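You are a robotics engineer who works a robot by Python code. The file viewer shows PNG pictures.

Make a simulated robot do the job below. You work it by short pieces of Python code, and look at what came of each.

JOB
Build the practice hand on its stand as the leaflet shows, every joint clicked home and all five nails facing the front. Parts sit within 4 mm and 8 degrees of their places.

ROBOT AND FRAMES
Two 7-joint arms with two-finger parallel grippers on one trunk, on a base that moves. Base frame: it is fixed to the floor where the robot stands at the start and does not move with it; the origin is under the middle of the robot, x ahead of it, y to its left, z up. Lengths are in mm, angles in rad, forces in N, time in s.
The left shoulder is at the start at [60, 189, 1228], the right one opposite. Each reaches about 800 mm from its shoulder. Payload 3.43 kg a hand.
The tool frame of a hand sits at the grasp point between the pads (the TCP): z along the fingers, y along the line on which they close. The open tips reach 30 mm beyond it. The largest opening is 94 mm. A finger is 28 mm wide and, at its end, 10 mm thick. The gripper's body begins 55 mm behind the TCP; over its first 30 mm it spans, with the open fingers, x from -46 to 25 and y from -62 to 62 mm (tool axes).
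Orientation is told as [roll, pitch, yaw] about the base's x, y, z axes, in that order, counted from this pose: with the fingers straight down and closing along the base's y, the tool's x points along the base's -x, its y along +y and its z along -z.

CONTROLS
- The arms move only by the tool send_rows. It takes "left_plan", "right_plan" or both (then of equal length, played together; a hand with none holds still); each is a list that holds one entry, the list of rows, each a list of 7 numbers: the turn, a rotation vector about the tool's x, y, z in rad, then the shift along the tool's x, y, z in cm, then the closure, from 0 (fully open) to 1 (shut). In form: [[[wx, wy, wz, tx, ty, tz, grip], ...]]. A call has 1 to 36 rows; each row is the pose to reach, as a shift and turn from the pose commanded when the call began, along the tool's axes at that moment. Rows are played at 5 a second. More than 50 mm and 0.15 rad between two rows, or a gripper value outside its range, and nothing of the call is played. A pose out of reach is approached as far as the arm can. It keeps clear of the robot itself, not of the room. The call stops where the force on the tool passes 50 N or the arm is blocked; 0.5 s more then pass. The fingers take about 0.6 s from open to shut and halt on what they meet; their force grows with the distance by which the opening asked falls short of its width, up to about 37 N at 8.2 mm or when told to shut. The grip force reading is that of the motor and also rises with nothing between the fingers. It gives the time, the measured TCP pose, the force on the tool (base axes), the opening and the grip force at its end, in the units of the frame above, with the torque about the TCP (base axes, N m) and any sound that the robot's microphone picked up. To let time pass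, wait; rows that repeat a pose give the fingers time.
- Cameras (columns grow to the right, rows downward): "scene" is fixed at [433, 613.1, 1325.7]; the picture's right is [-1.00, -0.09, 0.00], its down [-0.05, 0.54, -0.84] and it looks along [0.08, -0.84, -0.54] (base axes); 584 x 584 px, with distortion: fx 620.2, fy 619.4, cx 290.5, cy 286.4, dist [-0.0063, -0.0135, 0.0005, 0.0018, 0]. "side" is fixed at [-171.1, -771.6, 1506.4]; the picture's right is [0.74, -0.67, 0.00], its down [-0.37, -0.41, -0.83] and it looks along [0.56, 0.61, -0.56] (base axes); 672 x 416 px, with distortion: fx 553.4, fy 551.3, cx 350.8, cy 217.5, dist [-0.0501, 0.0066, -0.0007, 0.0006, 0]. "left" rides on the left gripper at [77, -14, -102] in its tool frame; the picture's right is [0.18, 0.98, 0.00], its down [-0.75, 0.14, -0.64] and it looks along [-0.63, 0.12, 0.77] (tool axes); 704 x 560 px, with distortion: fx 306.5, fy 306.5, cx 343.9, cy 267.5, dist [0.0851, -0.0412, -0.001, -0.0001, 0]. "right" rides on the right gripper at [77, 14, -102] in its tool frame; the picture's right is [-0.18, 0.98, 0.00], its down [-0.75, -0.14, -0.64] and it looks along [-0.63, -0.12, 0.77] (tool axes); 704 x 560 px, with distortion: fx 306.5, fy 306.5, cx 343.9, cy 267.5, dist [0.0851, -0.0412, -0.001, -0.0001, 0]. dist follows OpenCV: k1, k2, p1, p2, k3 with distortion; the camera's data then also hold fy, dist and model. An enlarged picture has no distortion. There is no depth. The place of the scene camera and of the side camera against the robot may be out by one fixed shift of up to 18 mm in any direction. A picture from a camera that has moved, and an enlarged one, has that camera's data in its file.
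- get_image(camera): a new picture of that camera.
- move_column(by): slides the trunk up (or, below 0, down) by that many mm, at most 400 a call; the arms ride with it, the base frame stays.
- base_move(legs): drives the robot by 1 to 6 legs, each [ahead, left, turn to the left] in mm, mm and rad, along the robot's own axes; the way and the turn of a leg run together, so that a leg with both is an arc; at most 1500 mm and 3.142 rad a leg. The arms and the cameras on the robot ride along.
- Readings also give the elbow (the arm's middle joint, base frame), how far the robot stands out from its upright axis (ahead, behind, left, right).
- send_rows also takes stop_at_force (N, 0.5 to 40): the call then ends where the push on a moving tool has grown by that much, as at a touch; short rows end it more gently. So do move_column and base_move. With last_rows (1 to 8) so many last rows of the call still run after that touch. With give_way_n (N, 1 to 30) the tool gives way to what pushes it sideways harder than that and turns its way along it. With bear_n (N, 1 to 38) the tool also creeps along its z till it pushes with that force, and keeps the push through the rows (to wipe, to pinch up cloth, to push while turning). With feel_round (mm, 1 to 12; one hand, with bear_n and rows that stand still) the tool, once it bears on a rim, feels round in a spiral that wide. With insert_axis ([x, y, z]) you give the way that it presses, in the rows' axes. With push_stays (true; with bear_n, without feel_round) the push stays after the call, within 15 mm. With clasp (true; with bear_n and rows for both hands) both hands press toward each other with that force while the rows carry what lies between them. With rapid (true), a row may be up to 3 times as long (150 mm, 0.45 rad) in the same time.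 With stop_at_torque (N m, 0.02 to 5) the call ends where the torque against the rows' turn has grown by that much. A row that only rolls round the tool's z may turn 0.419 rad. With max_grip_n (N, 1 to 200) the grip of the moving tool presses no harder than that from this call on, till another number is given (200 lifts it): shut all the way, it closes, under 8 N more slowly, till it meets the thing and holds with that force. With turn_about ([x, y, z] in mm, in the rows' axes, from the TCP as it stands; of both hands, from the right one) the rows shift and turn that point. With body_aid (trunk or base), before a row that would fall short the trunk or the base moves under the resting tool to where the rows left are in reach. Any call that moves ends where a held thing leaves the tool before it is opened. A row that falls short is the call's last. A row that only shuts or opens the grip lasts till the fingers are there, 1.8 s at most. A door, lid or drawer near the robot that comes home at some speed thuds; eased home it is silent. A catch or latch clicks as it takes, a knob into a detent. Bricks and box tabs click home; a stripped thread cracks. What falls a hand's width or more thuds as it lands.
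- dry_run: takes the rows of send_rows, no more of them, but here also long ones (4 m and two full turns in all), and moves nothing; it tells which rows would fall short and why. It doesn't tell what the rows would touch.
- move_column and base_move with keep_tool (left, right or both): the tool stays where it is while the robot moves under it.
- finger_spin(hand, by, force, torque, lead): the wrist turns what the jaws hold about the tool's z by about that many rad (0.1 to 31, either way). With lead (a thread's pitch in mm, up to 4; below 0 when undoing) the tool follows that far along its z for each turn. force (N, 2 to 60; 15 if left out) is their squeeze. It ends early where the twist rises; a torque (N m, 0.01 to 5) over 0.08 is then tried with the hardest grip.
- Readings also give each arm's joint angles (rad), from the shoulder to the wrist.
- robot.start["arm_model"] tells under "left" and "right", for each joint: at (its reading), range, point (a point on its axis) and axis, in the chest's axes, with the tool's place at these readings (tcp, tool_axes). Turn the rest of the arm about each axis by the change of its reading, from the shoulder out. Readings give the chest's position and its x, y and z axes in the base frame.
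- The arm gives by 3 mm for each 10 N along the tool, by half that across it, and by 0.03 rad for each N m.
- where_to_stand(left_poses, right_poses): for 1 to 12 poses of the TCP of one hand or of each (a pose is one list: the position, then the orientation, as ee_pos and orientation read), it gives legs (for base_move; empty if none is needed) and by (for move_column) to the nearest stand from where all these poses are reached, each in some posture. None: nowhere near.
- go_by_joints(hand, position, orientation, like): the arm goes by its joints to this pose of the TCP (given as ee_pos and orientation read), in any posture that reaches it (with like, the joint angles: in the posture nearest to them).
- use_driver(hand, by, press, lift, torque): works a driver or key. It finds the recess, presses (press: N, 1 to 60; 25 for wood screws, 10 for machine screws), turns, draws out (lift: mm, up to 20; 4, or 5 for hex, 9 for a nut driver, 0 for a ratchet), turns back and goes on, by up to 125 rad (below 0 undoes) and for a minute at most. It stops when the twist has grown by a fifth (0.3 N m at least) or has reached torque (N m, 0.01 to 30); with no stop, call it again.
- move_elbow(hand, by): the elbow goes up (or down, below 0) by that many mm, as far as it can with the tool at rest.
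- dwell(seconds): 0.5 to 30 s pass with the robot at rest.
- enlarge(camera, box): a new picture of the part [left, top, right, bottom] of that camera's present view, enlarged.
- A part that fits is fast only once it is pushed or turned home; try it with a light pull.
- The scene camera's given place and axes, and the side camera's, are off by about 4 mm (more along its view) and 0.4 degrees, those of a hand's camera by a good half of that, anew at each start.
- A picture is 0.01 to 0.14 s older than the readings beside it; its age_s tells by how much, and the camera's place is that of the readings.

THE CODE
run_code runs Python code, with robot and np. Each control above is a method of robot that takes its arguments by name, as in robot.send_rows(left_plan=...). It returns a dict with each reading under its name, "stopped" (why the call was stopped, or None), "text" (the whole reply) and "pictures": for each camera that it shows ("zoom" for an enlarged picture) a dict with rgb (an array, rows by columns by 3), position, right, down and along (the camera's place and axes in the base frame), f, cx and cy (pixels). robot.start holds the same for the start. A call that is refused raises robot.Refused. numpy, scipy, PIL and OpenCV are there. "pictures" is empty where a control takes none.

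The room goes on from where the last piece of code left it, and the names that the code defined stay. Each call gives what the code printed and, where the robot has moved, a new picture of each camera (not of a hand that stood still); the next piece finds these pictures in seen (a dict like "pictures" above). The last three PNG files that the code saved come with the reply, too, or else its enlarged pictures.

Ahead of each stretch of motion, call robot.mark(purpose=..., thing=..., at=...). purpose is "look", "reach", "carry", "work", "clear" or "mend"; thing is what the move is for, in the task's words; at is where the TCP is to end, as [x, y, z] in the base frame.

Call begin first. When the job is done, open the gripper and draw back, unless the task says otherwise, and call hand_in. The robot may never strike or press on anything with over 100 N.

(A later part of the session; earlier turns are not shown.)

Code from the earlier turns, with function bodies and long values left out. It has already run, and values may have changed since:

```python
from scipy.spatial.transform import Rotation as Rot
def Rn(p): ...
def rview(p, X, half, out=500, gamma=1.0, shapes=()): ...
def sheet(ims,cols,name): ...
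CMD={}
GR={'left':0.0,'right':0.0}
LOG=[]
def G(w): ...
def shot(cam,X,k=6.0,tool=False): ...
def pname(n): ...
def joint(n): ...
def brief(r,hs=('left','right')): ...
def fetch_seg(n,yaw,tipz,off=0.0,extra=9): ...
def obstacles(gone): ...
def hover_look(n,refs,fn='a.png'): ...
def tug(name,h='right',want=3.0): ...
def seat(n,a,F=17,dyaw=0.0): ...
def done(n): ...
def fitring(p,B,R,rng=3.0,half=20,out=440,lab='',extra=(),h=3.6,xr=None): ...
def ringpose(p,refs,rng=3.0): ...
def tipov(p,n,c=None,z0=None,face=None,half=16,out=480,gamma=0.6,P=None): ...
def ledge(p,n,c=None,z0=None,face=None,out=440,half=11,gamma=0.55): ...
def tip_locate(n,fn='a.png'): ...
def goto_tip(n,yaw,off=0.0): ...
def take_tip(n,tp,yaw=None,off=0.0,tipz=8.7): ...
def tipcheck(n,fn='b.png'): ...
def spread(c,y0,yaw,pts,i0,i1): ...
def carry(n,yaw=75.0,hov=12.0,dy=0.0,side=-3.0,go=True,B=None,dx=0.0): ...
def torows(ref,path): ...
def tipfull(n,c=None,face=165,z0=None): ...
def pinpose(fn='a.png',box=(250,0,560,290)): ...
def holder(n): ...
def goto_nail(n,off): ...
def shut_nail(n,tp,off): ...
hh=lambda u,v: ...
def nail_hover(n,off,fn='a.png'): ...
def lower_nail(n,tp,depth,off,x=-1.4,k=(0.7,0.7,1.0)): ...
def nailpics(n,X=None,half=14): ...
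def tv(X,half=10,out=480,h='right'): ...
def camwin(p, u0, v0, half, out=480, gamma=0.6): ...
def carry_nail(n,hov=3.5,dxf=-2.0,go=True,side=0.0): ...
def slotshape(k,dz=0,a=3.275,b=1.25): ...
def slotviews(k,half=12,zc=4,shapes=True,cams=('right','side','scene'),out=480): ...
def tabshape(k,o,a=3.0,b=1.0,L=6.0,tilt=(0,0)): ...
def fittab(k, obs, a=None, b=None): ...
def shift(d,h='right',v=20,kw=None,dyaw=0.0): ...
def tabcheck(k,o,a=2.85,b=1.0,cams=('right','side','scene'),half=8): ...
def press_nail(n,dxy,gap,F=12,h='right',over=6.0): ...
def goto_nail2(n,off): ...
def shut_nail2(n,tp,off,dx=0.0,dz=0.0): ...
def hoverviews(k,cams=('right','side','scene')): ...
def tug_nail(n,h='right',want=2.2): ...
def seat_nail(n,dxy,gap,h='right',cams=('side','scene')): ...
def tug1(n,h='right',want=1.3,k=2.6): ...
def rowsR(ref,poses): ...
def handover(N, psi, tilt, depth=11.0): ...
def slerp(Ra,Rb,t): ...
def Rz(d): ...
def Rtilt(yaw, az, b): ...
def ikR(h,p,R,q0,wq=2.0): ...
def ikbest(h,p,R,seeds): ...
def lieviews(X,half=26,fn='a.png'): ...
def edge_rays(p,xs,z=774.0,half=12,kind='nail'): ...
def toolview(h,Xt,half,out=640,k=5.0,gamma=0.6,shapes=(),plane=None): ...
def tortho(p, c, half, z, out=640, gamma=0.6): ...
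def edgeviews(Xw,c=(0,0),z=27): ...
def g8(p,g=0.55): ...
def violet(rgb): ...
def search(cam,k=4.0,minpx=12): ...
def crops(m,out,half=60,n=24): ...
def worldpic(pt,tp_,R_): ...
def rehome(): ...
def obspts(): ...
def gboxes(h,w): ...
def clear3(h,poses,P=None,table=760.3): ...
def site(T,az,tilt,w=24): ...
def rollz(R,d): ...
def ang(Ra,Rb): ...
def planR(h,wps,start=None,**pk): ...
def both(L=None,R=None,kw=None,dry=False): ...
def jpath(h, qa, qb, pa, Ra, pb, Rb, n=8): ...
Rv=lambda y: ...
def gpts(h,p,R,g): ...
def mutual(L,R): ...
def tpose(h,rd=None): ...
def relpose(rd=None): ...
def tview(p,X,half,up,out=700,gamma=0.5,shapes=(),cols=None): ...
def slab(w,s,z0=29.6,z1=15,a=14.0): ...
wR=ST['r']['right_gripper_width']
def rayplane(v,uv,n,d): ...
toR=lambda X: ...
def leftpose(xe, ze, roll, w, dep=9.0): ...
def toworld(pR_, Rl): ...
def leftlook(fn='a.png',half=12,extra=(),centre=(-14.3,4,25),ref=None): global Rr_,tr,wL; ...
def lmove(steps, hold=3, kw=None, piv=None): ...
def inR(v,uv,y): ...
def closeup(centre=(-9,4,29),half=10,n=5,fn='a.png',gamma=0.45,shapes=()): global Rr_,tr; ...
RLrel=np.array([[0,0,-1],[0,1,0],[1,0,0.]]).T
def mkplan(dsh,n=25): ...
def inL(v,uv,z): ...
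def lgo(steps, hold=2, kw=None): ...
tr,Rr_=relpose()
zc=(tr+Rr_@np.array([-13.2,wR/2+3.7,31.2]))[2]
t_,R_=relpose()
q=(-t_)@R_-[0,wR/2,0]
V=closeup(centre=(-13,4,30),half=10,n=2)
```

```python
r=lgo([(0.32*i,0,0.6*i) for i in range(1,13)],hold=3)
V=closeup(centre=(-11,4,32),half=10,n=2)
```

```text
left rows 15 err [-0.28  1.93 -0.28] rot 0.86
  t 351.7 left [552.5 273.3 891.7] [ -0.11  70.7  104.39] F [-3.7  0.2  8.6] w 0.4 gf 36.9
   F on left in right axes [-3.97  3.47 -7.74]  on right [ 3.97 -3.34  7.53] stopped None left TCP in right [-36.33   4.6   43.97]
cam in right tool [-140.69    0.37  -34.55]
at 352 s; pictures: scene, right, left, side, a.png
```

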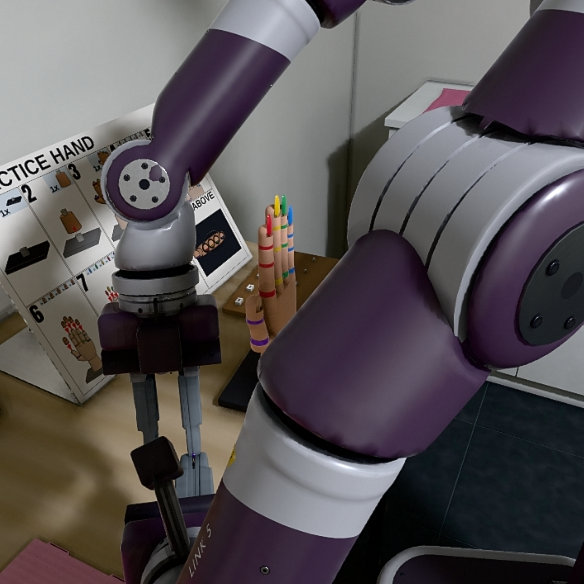

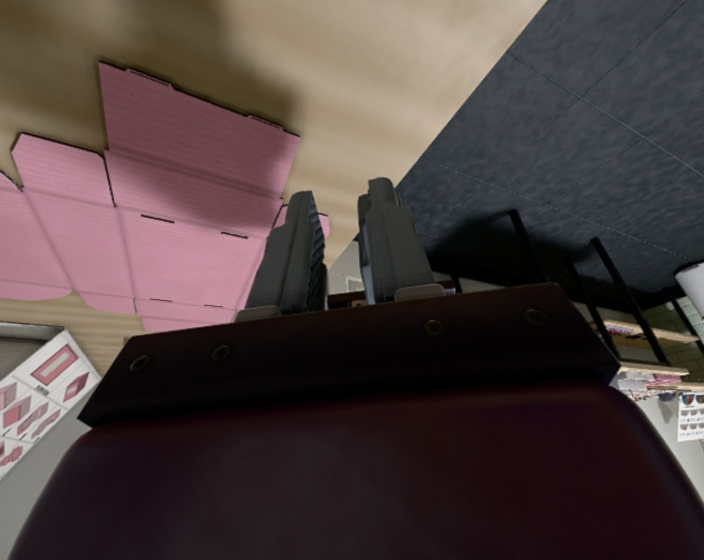

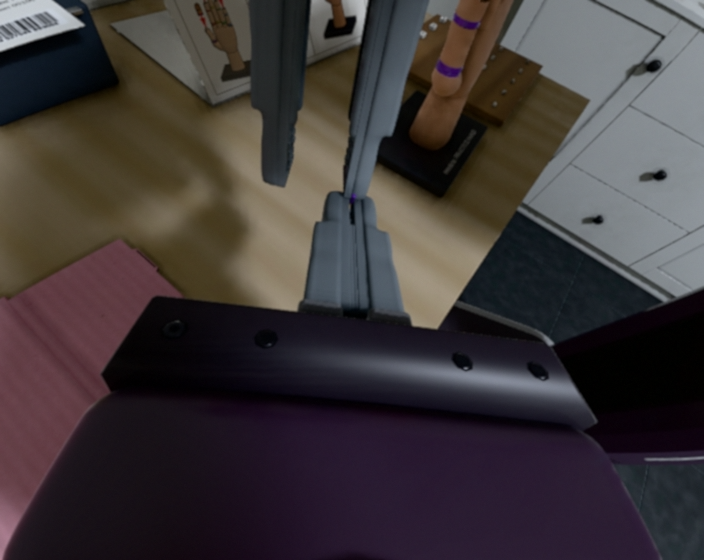

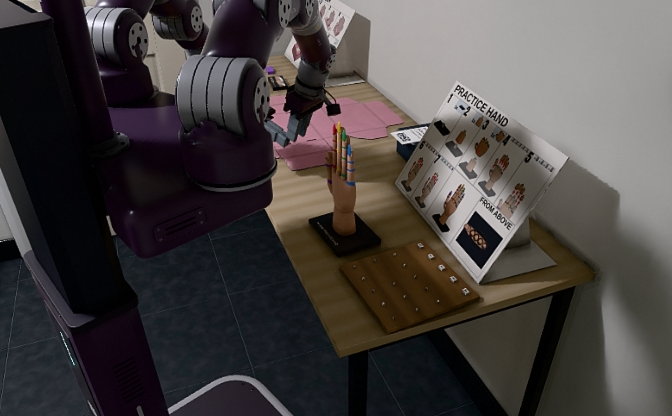

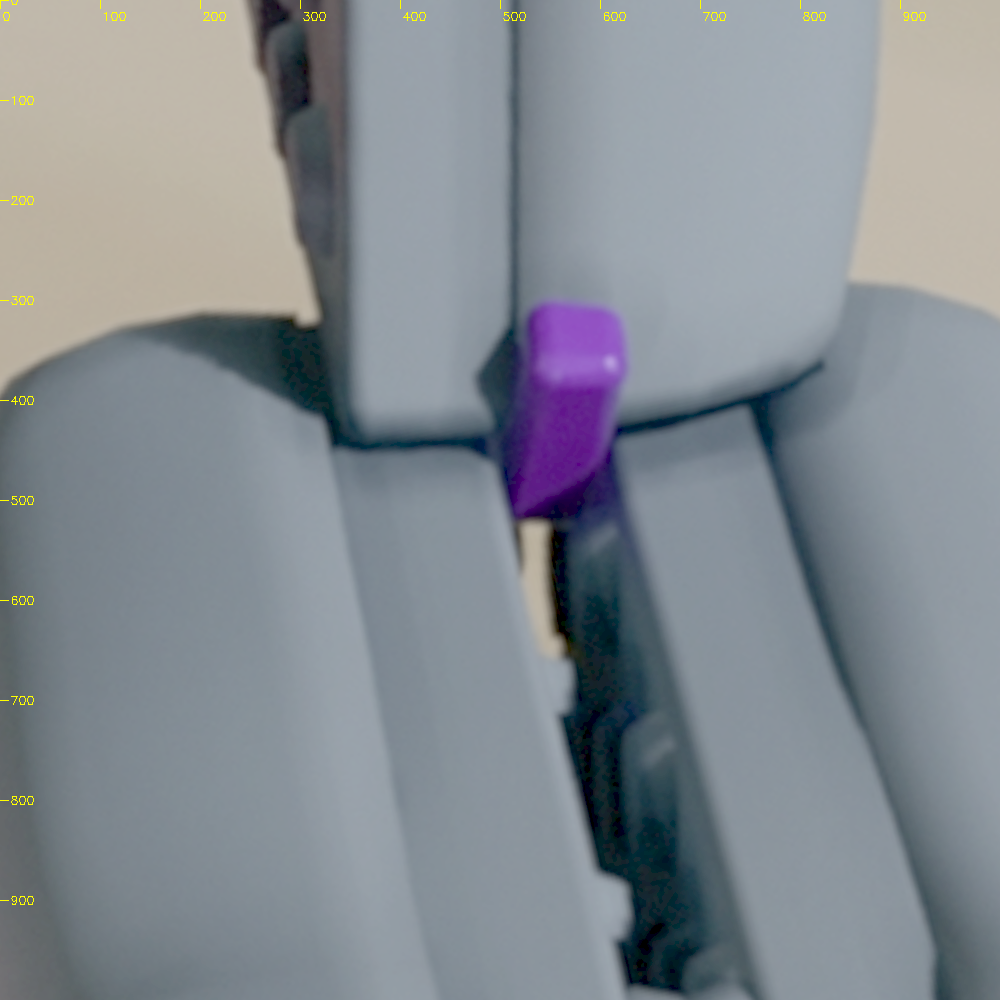

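```python
def Ry(d): return Rot.from_euler('y',d,degrees=True).as_matrix()
def lturn(steps,piv=(22.3,0,35.8),hold=2,kw=None,dry=False):
    # steps: cumulative (dx,dy,dz in the right tool's axes, turn about y in deg)
    p0,R0_=CMD['left']; Rr=CMD['right'][1]; piv=np.array(piv,float); P=[]
    for s in steps:
        R=R0_@Ry(s[3]); P.append((p0+R0_@piv+Rr@np.array(s[:3],float)-R@piv,R,GR['left']))
    if dry: return both(P,dry=True)
    r=both(P+[P[-1]]*hold,kw=kw); Rt=tpose('right')[1]; t_,R_=relpose()
    print('   F on left in right axes',Rt.T@np.array(r['left_wrist_force']),' on right',Rt.T@np.array(r['right_wrist_force']),'stopped',r['stopped'],'pinch in right',(np.array([13,0,23.])-t_)@R_-[0,wR/2,0]); return r
st=[(0,min(1.5,0.4*i),0,1.0*i) for i in range(1,11)]
d=lturn(st,dry=True); print(d)
if 'every row' in d:
    r=lturn(st,hold=2)
    V=closeup(centre=(-10,4,32),half=12,n=2)
```

```text
every row is in reach
left rows 12 err [1.32 3.98 0.55] rot 0.81
  t 354.2 left [553.2 272.9 885.5] [ -1.72  80.67 102.96] F [-2.7  2.9 11.4] w 0.7 gf 36.7
   F on left in right axes [-7.08  1.75 -9.62]  on right [ 7.   -1.67  9.75] stopped None pinch in right [-13.49   3.99  32.32]
cam in right tool [-150.07   -0.17  -10.59]
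at 354 s; pictures: scene, left, side, a.png
```

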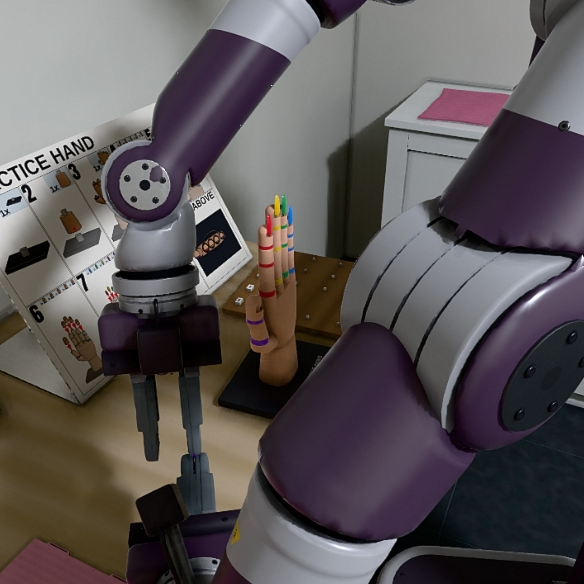

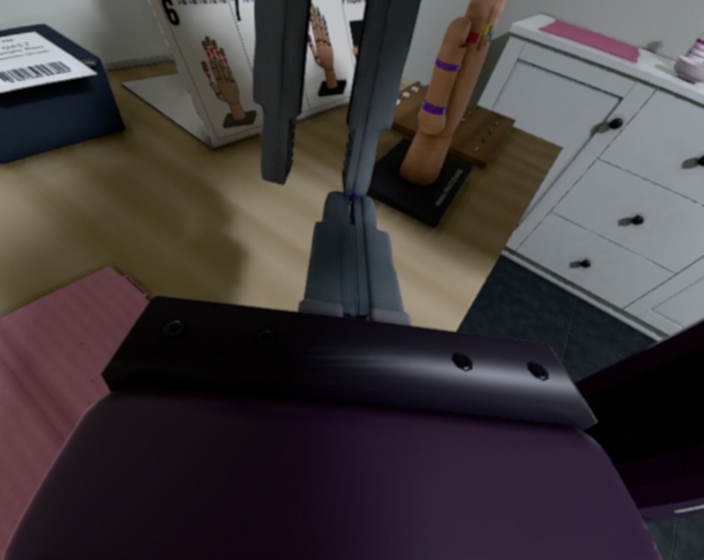

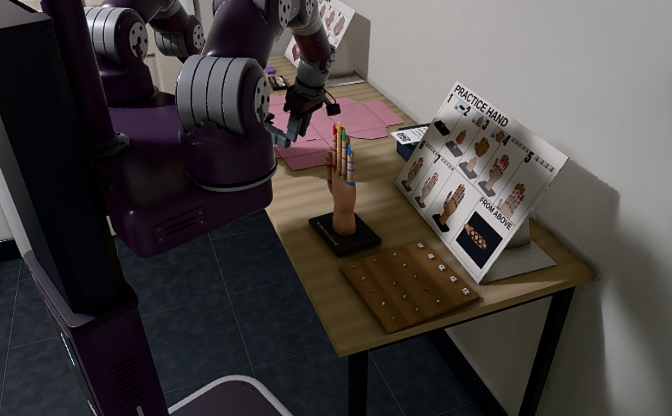

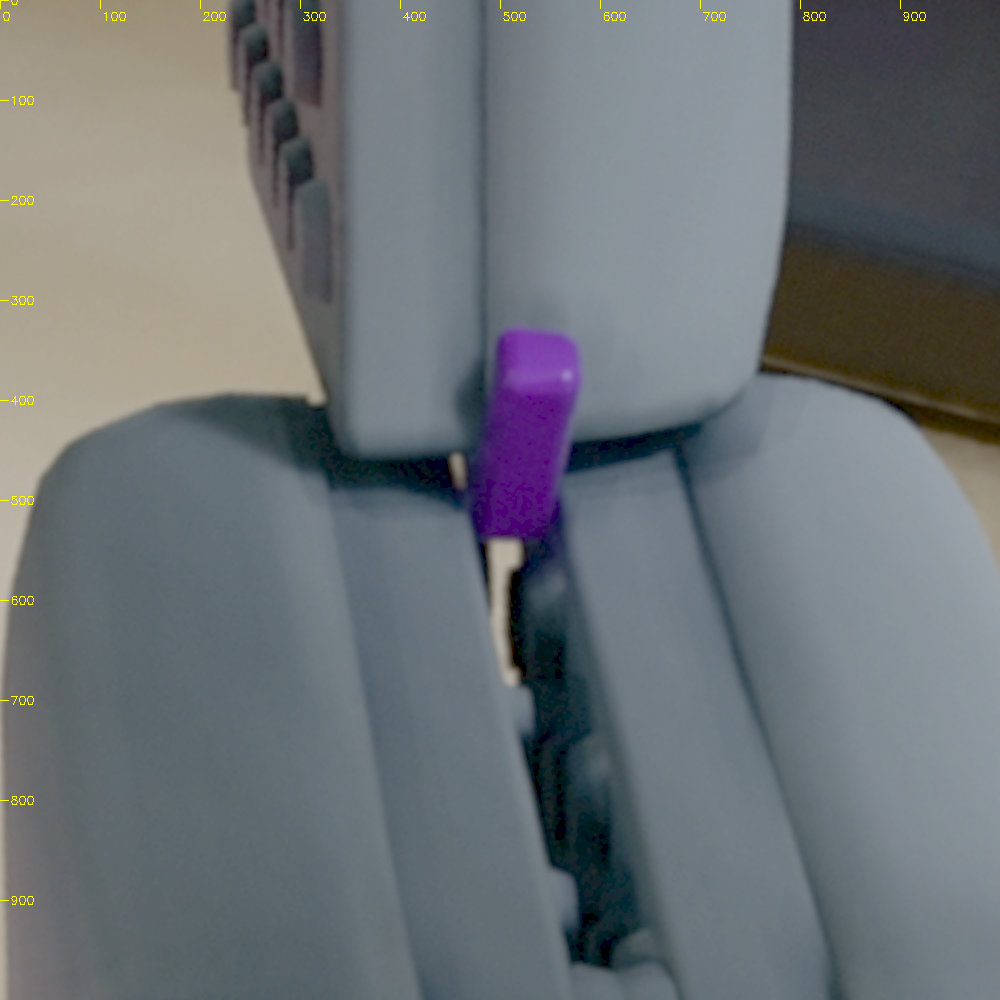

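```python
r=lturn([(0,min(1.0,0.25*i),0.45*i,0) for i in range(1,9)],hold=4)
V=closeup(centre=(-10,4,32),half=12,n=2)
```

```text
left rows 12 err [ 0.7   2.25 -2.56] rot 0.55
  t 356.4 left [551.3 272.1 879. ] [ -0.29  80.33 104.28] F [-0.2  0.9  0.3] w 0.1 gf 28.8
  | stopped in row 9 (left hand): the held thing left the tool; the commanded pose is now the measured one
   F on left in right axes [-0.97 -0.04  0.03]  on right [ 0.32 -0.63 -0.22] stopped stopped in row 9 (left hand): the held thing left the tool; the commanded pose is now the measured one pinch in right [-6.25  7.89 43.18]
cam in right tool [-143.02    3.44    1.  ]
at 356 s; pictures: scene, right, left, side, a.png
```

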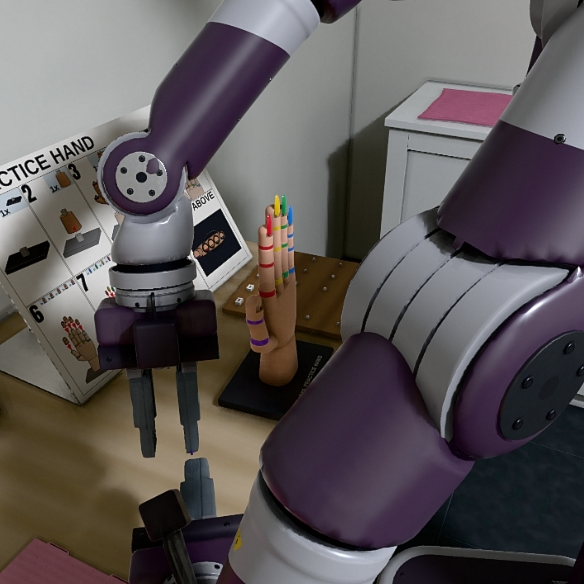

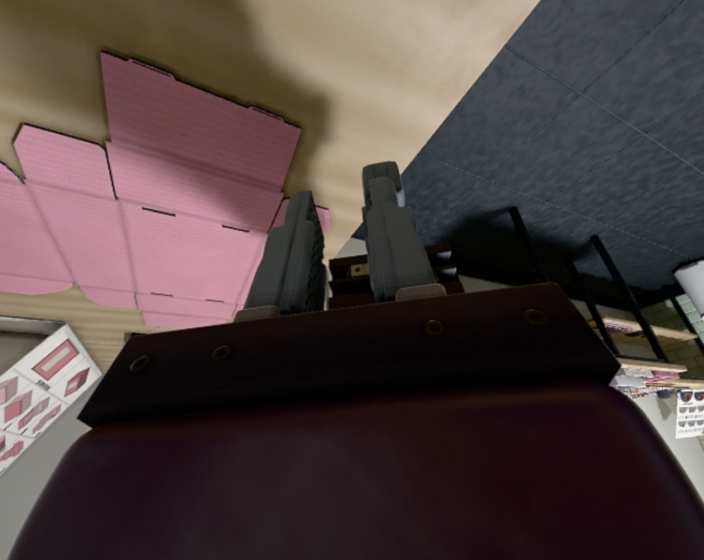

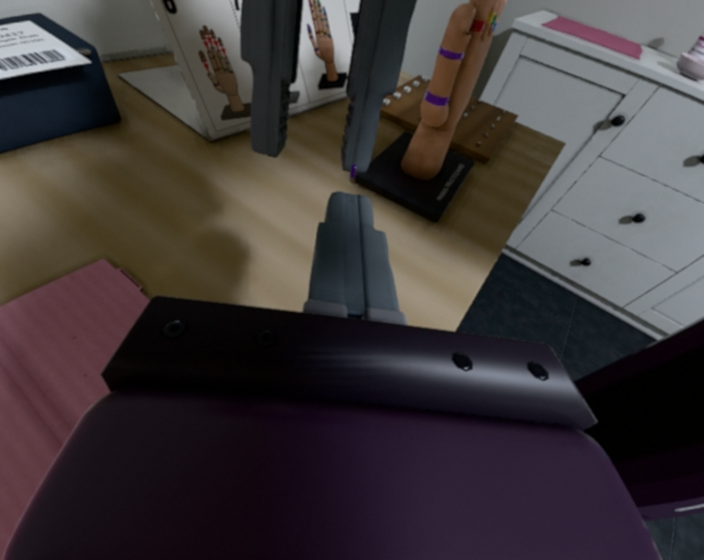

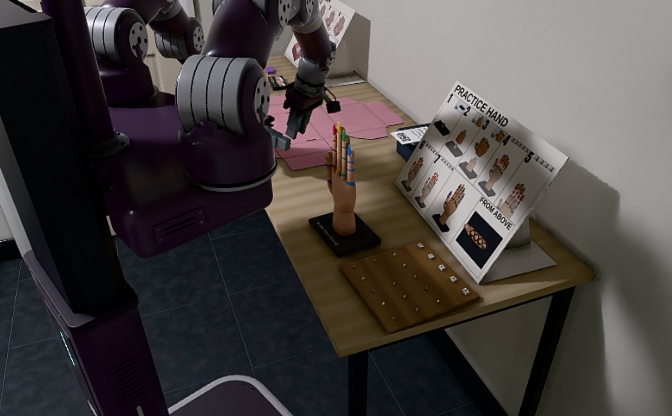

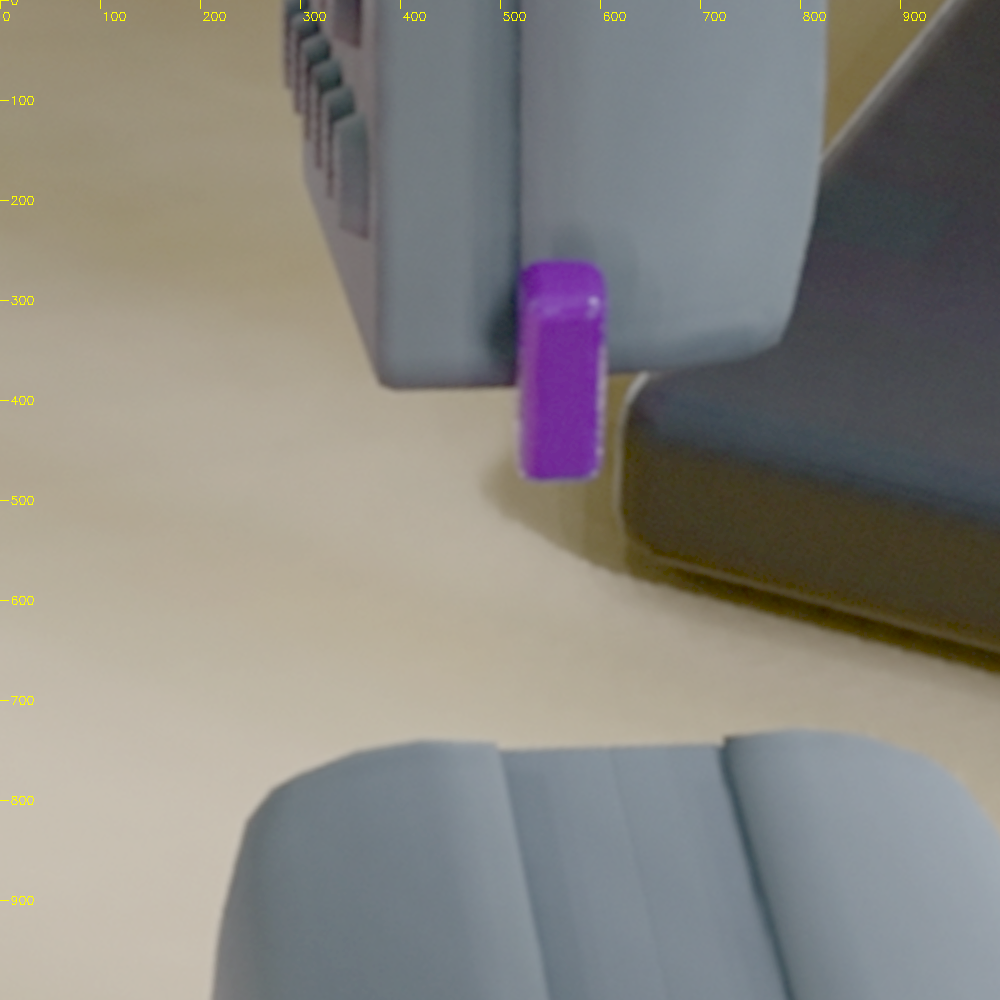

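```python
print(tpose('right')[0],CMD['right'][0], tpose('left')[0], CMD['left'][0])
CMD['left']=tpose('left'); GR['left']=1.0
def ltarget(q,alpha):
    # commanded left pose that puts the left TCP (by readings) at q (right tool frame, y from the pad), turned by alpha
    t_,R_=relpose(); p,R=CMD['left']; Rl=Ry(alpha)@RLrel
    return p+R@(t_+R_@(np.array(q,float)+[0,wR/2,0])), R@R_@Rl
pT,RT=ltarget((-32,5.3,48.0),1.0)
p0,R0_=CMD['left']; zR=CMD['right'][1][:,2]
L=[(p0+(pT-p0)*u+zR*d,slerp(R0_,RT,min(1,u*1.25)),G(10)) for u,d in[(0.05,0),(0.25,1),(0.5,2),(0.75,2),(0.93,1),(1,0),(1,0)]]
robot.mark(purpose='mend',thing=pname('Np'),at=[float(v) for v in pT])
r=both(L)
tr,Rr_=relpose(); print('left TCP in right frame',(-tr)@Rr_-[0,wR/2,0]); print(Rr_)
V=closeup(centre=(-13,4,31),half=12,n=2)
```

```text
[582.2 233.3 926.6] [580.29 230.52 923.02] [551.3 272.1 879. ] [550.6  269.85 881.56]
left rows 7 err [-0.54  1.13 -1.42] rot 0.16
  t 357.9 left [552.8 274.8 890.8] [ -2.12  70.99 102.96] F [ 0.2 -0.8 -0.3] w 10.0 gf 0.0
left TCP in right frame [-32.88   5.71  49.62]
[[-0.02  0.   -1.  ]
 [ 0.    1.    0.  ]
 [ 1.   -0.   -0.02]]
cam in right tool [-138.37    3.08  -27.7 ]
at 358 s; pictures: scene, left, side, a.png
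```

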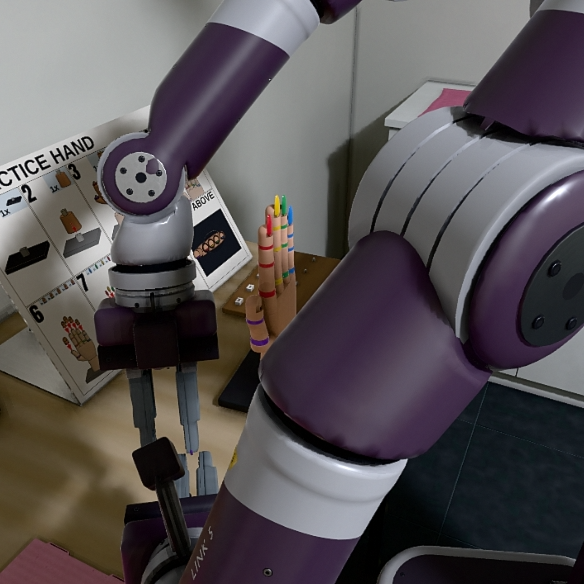

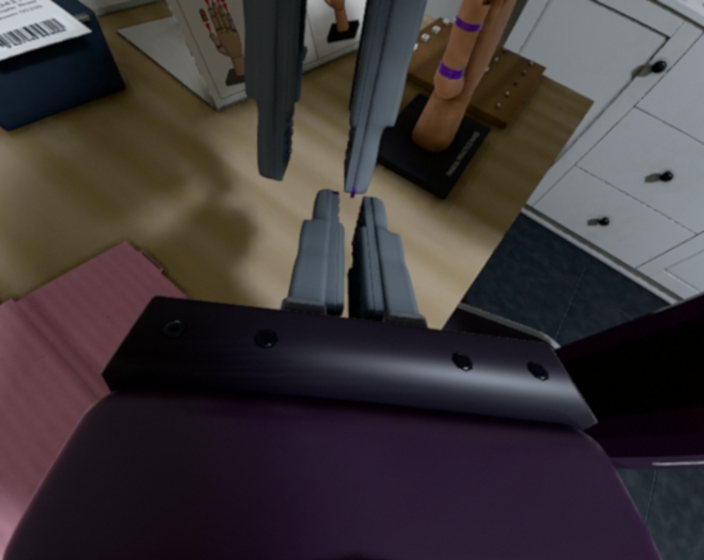

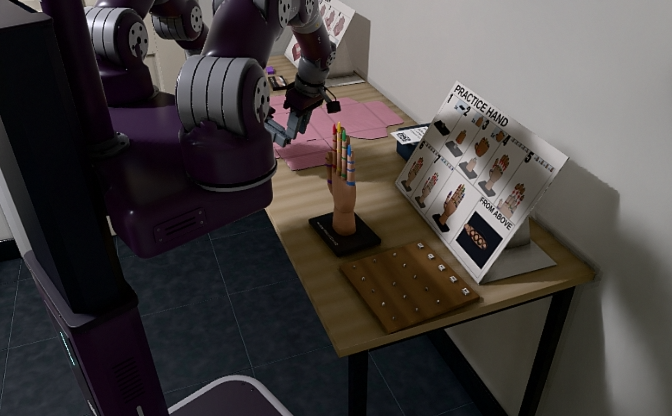

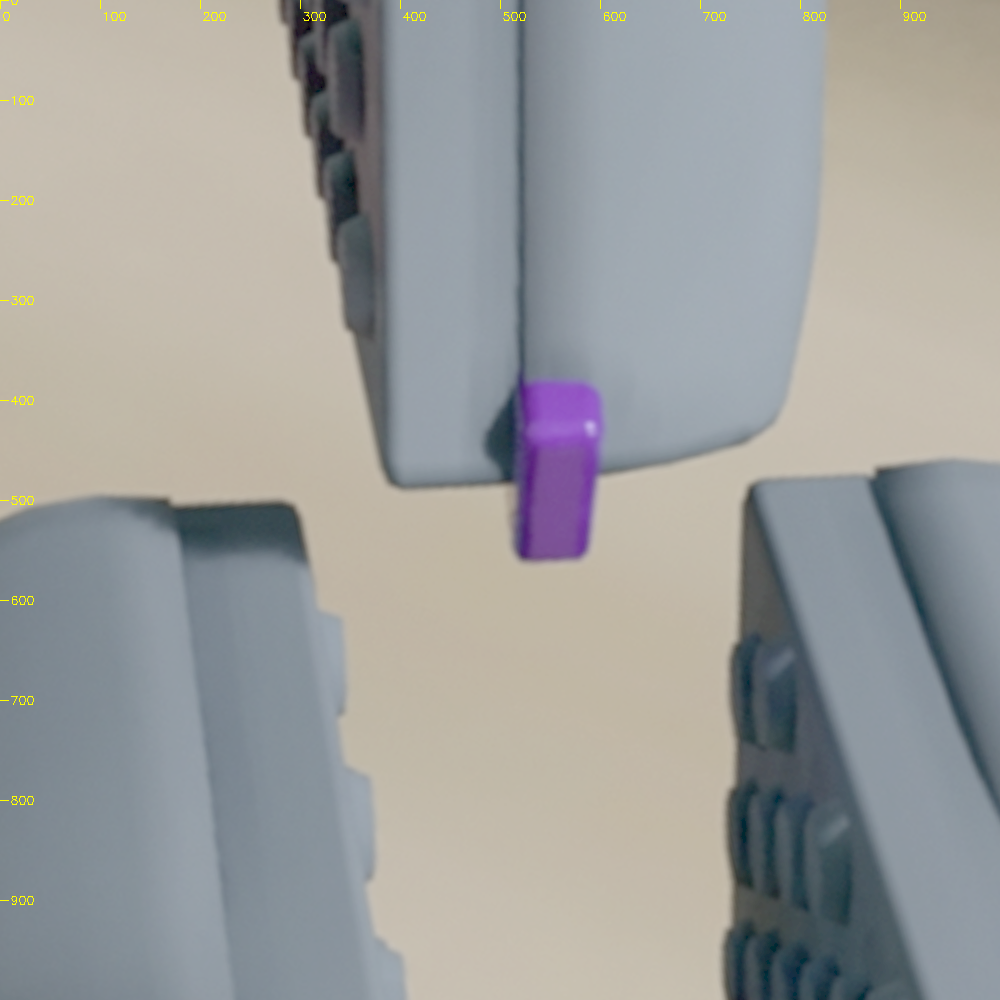

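```python
zc=(tr+Rr_@np.array([-12.8,wR/2+3.7,31.8]))[2]; print('z of corner in left tool',zc)
print('tab bottom',inL(V,(551,560),zc),' tab top corner',inL(V,(560,428),zc-2.8))
print('right pad corner',inL(V,(388,488),zc-1.2), 'expected',tr+Rr_@np.array([-14,wR/2+0.65,29.6]))
print('own pad corners',inL(V,(300,503),29.6),inL(V,(746,482),29.6))
pr_,Rr=tpose('right'); X=pr_+Rr@np.array([-10,wR/2+4,31])
vs=[rview(shot(c,X),X,16,out=700,gamma=0.6) for c in('side','scene')]
sheet(vs,2,'a.png')
```

```text
z of corner in left tool 20.367982041810286
tab bottom [16.52 -0.46 20.37]  tab top corner [21.36 -0.61 17.57]
right pad corner [19.22 -4.51 19.17] expected [19.69 -5.08 19.21]
own pad corners [13.85 -5.86 29.6 ] [13.89  5.72 29.6 ]
at 358 s; pictures: a.png
```

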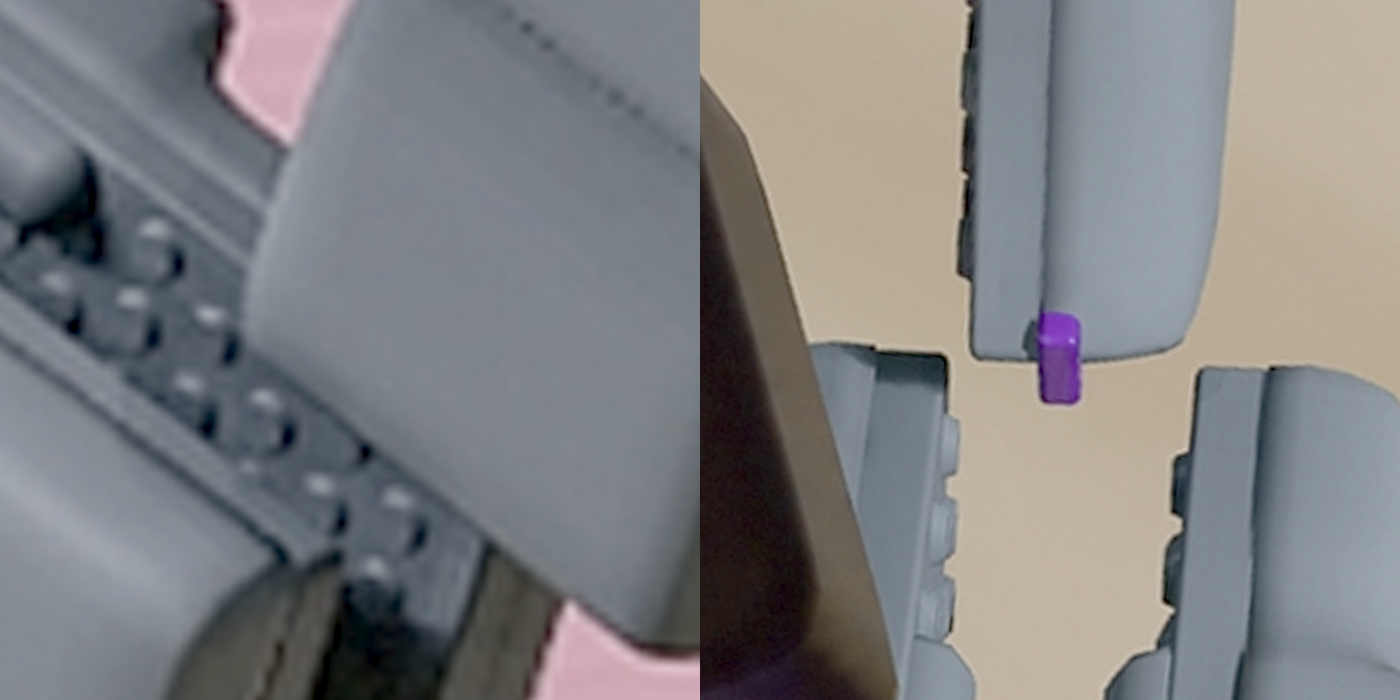

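```python
np.set_printoptions(precision=2,suppress=True,linewidth=170)
for rd in LOG[-16:]:
    pl,Rl=tpose('left',rd); pr,Rr=tpose('right',rd)
    X=pr+Rr@np.array([-13.2,wR/2+4,31])
    out=[]
    for h,p in(('left',pl),('right',pr)):
        F=np.array(rd[h+'_wrist_force']); T=np.array(rd[h+'_torque'])*1000
        out+= [Rr.T@F,Rr.T@(T-np.cross(X-p,F))]
    print(rd['time'],'FL',out[0],'TL',out[1].round(0),'| FR',out[2],'TR',out[3].round(0),rd['left_gripper_width'],rd['left_finger_force'])
print(LOG[-3]['text'])
```

```text
325.1 FL [0.77 1.59 0.78] TL [-11.  10. -60.] | FR [-0.44  0.34  0.55] TR [16. 26. 15.] 16.2 0.0
326.4 FL [0.7  0.47 0.17] TL [-23. -11. -35.] | FR [-0.42  0.31  0.33] TR [ 36.  14. -22.] 16.2 0.0
328.2 FL [-1.05  0.3  -0.74] TL [24. 38.  4.] | FR [0.72 0.32 1.5 ] TR [-4. 39. 13.] 16.8 1.3
329.7 FL [ 1.13 -0.32 -4.68] TL [-15. -24. -50.] | FR [-0.28 -0.77  4.08] TR [-22.   8. -17.] 16.9 1.4
332.7 FL [ 0.65 -0.16 -3.35] TL [ 21.  -3. -19.] | FR [-0.92 -0.07  3.48] TR [-12.  44. -26.] 16.9 2.2
334.6 FL [ 0.38 -0.44 -5.25] TL [ 27. -10.   8.] | FR [-0.68 -0.53  5.55] TR [-22.  51.   8.] 17.2 2.6
336.9 FL [-1.04 -0.81 -3.47] TL [-5. 18. 24.] | FR [1.49 0.07 4.06] TR [  0. -57. -12.] 17.0 1.8
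339.8 FL [-0.37 -1.74  0.86] TL [ 30.  -8. -23.] | FR [ 0.54 -0.18 -0.91] TR [  7.  18. -28.] 16.2 0.0
345.3 FL [-0.61 -0.15  0.01] TL [-12.  -6.  -2.] | FR [-0.04 -0.8  -0.41] TR [-17.  16.  -1.] 8.8 0.1
346.8 FL [-0.34  0.26  0.76] TL [-15.  23. -33.] | FR [ 0.3  -0.56  0.1 ] TR [-35. -42. -39.] 8.8 0.1
347.5 FL [-0.46  0.12  3.04] TL [ 31. -11.  -4.] | FR [ 0.81 -0.58 -2.75] TR [-47.  22.  22.] 8.8 0.1
348.6 FL [-1.15  0.33  0.1 ] TL [  -8. -107.  -28.] | FR [-1.4  -0.73 -2.58] TR [ -9.  38. -22.] 0.4 37.2
351.7 FL [-3.97  3.47 -7.74] TL [24. -4. 32.] | FR [ 3.97 -3.34  7.53] TR [ -8.   2. -16.] 0.4 36.9
354.2 FL [-7.08  1.75 -9.62] TL [ 15. -47. -24.] | FR [ 7.   -1.67  9.75] TR [-13. -22. -75.] 0.7 36.7
356.4 FL [-0.97 -0.04  0.03] TL [ -2. -40.  16.] | FR [ 0.32 -0.63 -0.22] TR [-23.  -7. -22.] 0.1 28.8
357.9 FL [0.88 0.02 0.  ] TL [39. 27. -6.] | FR [-0.51 -0.61  0.83] TR [-27.  13.  35.] 10.0 0.0
time: 354.2
left_ee_pos: [553.2, 272.9, 885.5]
left_orientation: [-0.03, 1.408, 1.797]
left_wrist_force: [-2.7, 2.9, 11.4]
left_mean force: [-3.02, 2.99, 11.55]
left_torque: [-0.26, -0.11, -0.03]
left_gripper_width: 0.7
left_finger_force: 36.7
left_joint angles: [0.632, 1.161, 1.084, 0.461, -1.981, -1.576, -2.744]
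left_elbow: [385.2, 382.1, 1149.2]
right_ee_pos: [581.2, 230.5, 920.8]
right_orientation: [-0.01, -0.337, 1.837]
right_wrist_force: [2.6, -2.8, -11.5]
right_mean force: [2.94, -3.09, -11.33]
right_torque: [-0.25, -0.32, 0.09]
right_gripper_width: 25.1
right_finger_force: 0.1
right_joint angles: [-0.637, 0.997, 0.501, 0.833, 0.475, 0.731, -1.541]
right_elbow: [419.9, 34.3, 1275.1]
left joints allow a turn about the tool's z of: [0.349, -5.934]
trunk travel left (down, up): [-785.0, 205.0]
robot x, y, heading: [120.3, 44.7, 0.001]
stands out: [526.0, 259.0, 472.0, 279.0]
chest position: [125.1, 48.4, 1213.5]
chest axes: [[1.0, 0.0014, -0.002], [-0.0014, 1.0, -0.0017], [0.002, 0.0017, 1.0]]
at 358 s; pictures: none, as the robot has not moved
```

```python
r=lgo([(-2,-0.3,-0.8),(-4,-0.5,-2.2),(-4.6,-0.6,-3.8),(-4.6,-0.6,-5.2),(-4.6,-0.6,-6.2)],hold=1)
V=closeup(centre=(-13,4,30),half=10,n=2)
```

```text
left rows 6 err [-0.05 -0.56 -0.72] rot 0.23
  t 359.4 left [553.3 275.4 898.9] [ -2.12  70.87 102.96] F [ 0.3  2.4 -2.7] w 10.1 gf 0.1
   F on left in right axes [-1.17 -0.89  3.31]  on right [ 0.55 -0.14 -5.21] stopped None left TCP in right [-35.34   4.44  45.41]
cam in right tool [-140.91    2.05  -31.85]
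at 359 s; pictures: scene, left, side, a.png
```

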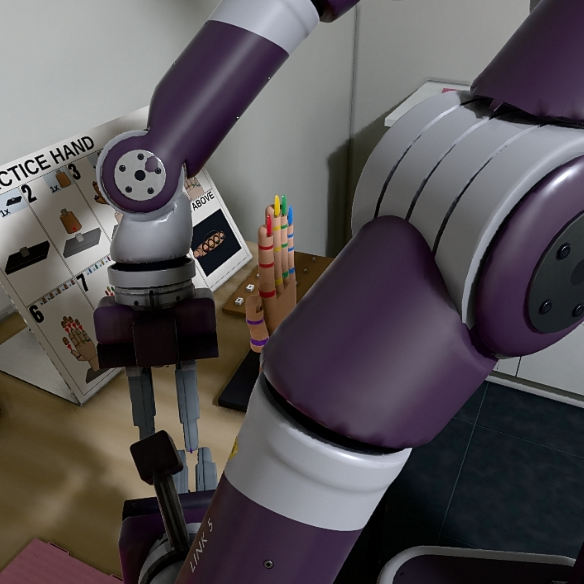

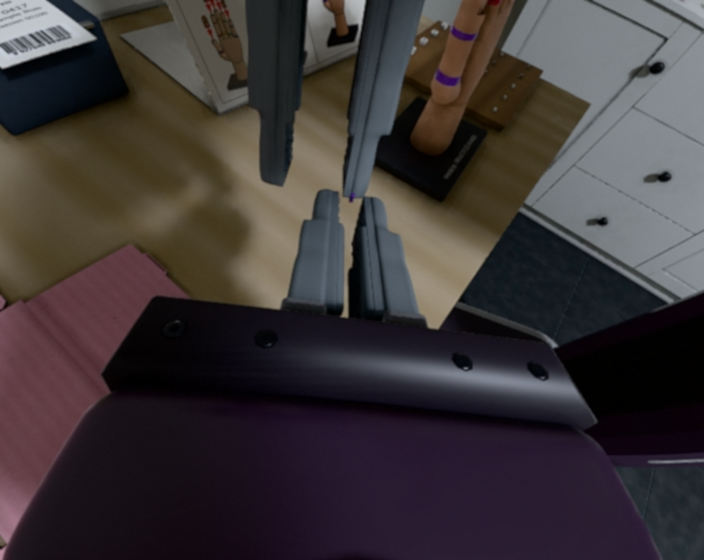

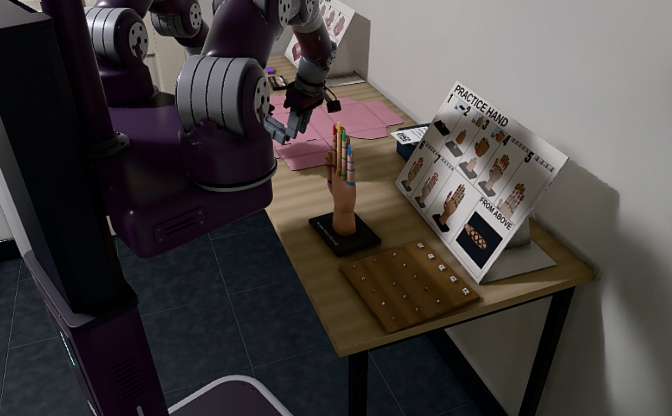

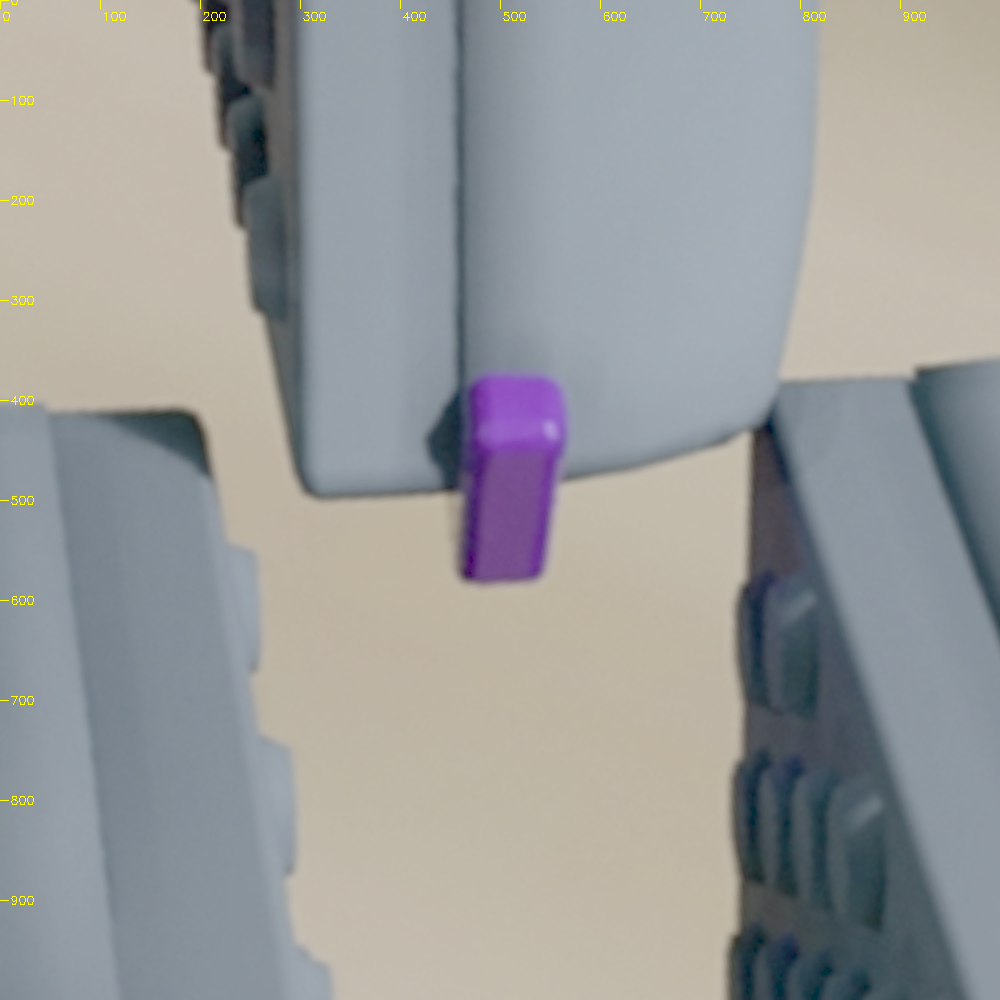

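```python
tr,Rr_=relpose()
zc=(tr+Rr_@np.array([-13.0,wR/2+3.7,31.5]))[2]; print('z of corner in left tool',zc)
print('tab bottom',inL(V,(501,582),zc),' tab top corner',inL(V,(515,432),zc-2.7))
print('right pad corner',inL(V,(300,498),zc-0.9), 'expected',tr+Rr_@np.array([-14,wR/2+0.65,29.6]))
print('own pad corners',inL(V,(202,409),29.6),inL(V,(757,383),29.6))
pr_,Rr=tpose('right'); X=pr_+Rr@np.array([-10,wR/2+4,31])
vs=[rview(shot(c,X),X,22,out=700,gamma=0.6) for c in('side','scene')]
sheet(vs,2,'a.png')
```

```text
z of corner in left tool 22.576705504559566
tab bottom [13.18 -0.47 22.58]  tab top corner [17.86 -0.53 19.88]
right pad corner [15.72 -4.59 21.68] expected [15.41 -3.85 21.61]
own pad corners [13.92 -5.95 29.6 ] [13.97  5.75 29.6 ]
at 359 s; pictures: a.png
```

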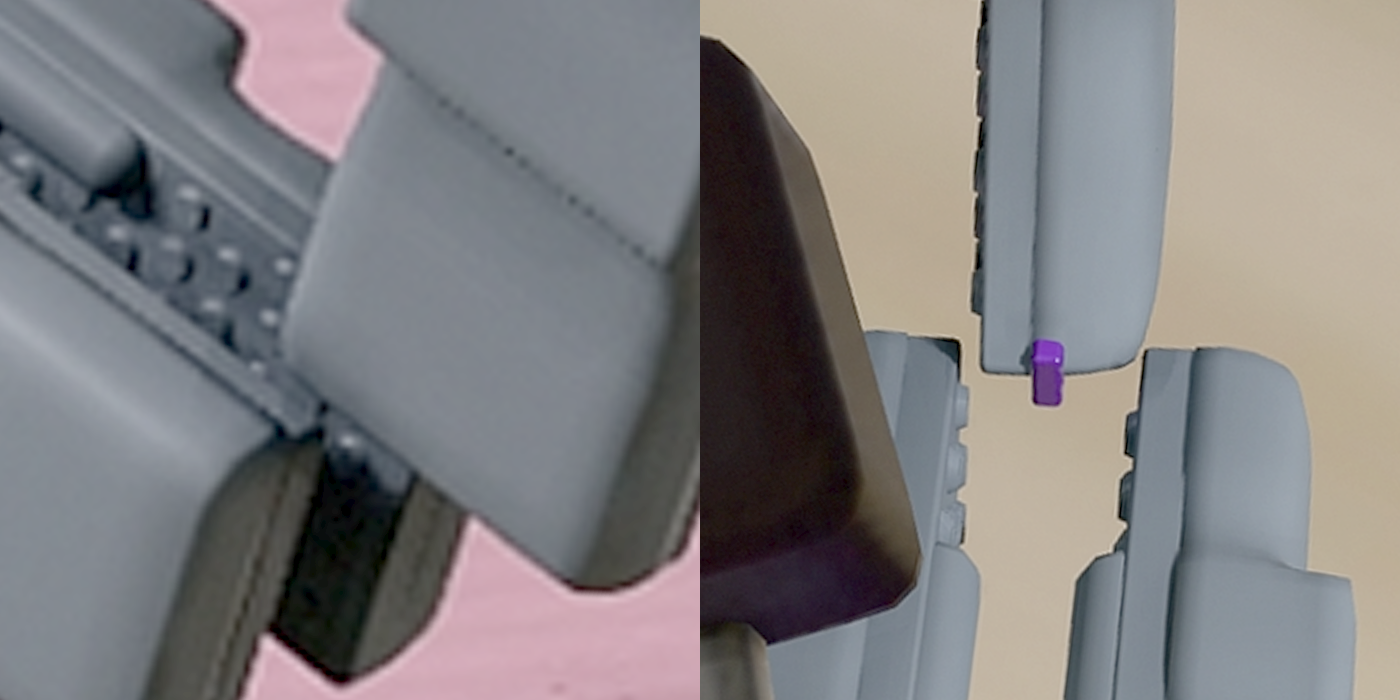

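```python
r=lgo([(0,-0.3,0.5),(0,-0.3,0.5,1.0)],hold=2)
V0=closeup(centre=(-13,4,30),half=8,n=2,fn='b.png')
r=lgo([(0.6*i,0.35*i,1.55*i) for i in range(1,9)],hold=2)
if r['stopped']: CMD['left']=tpose('left')
V=closeup(centre=(-13,4,30),half=8,n=2)
```

```text
left rows 4 err [ 1.01 -0.6  -0.35] rot 0.36
  t 360.7 left [554.6 275.6 898.8] [ -1.89  70.7  103.13] F [-0.7  0.7  1.3] w 0.9 gf 18.7
   F on left in right axes [-1.25  0.49 -0.93]  on right [ 0.41 -0.38 -2.8 ] stopped None left TCP in right [-35.83   4.51  43.04]
cam in right tool [-140.82    1.85  -34.95]
left rows 10 err [ 0.44 -1.61  0.94] rot 0.29
  t 363.1 left [551.4 273.6 886.8] [ -1.66  71.28 103.19] F [1.1 0.2 0.5] w 0.0 gf 7.3
  | stopped in row 10 (left hand): the held thing left the tool; the commanded pose is now the measured one
   F on left in right axes [-0.08 -1.12 -0.49]  on right [ 0.35  0.64 -0.35] stopped stopped in row 10 (left hand): the held thing left the tool; the commanded pose is now the measured one left TCP in right [-29.54   9.34  55.8 ]
cam in right tool [-134.93    5.7   -21.45]
at 363 s; pictures: scene, left, side, b.png, a.png
```

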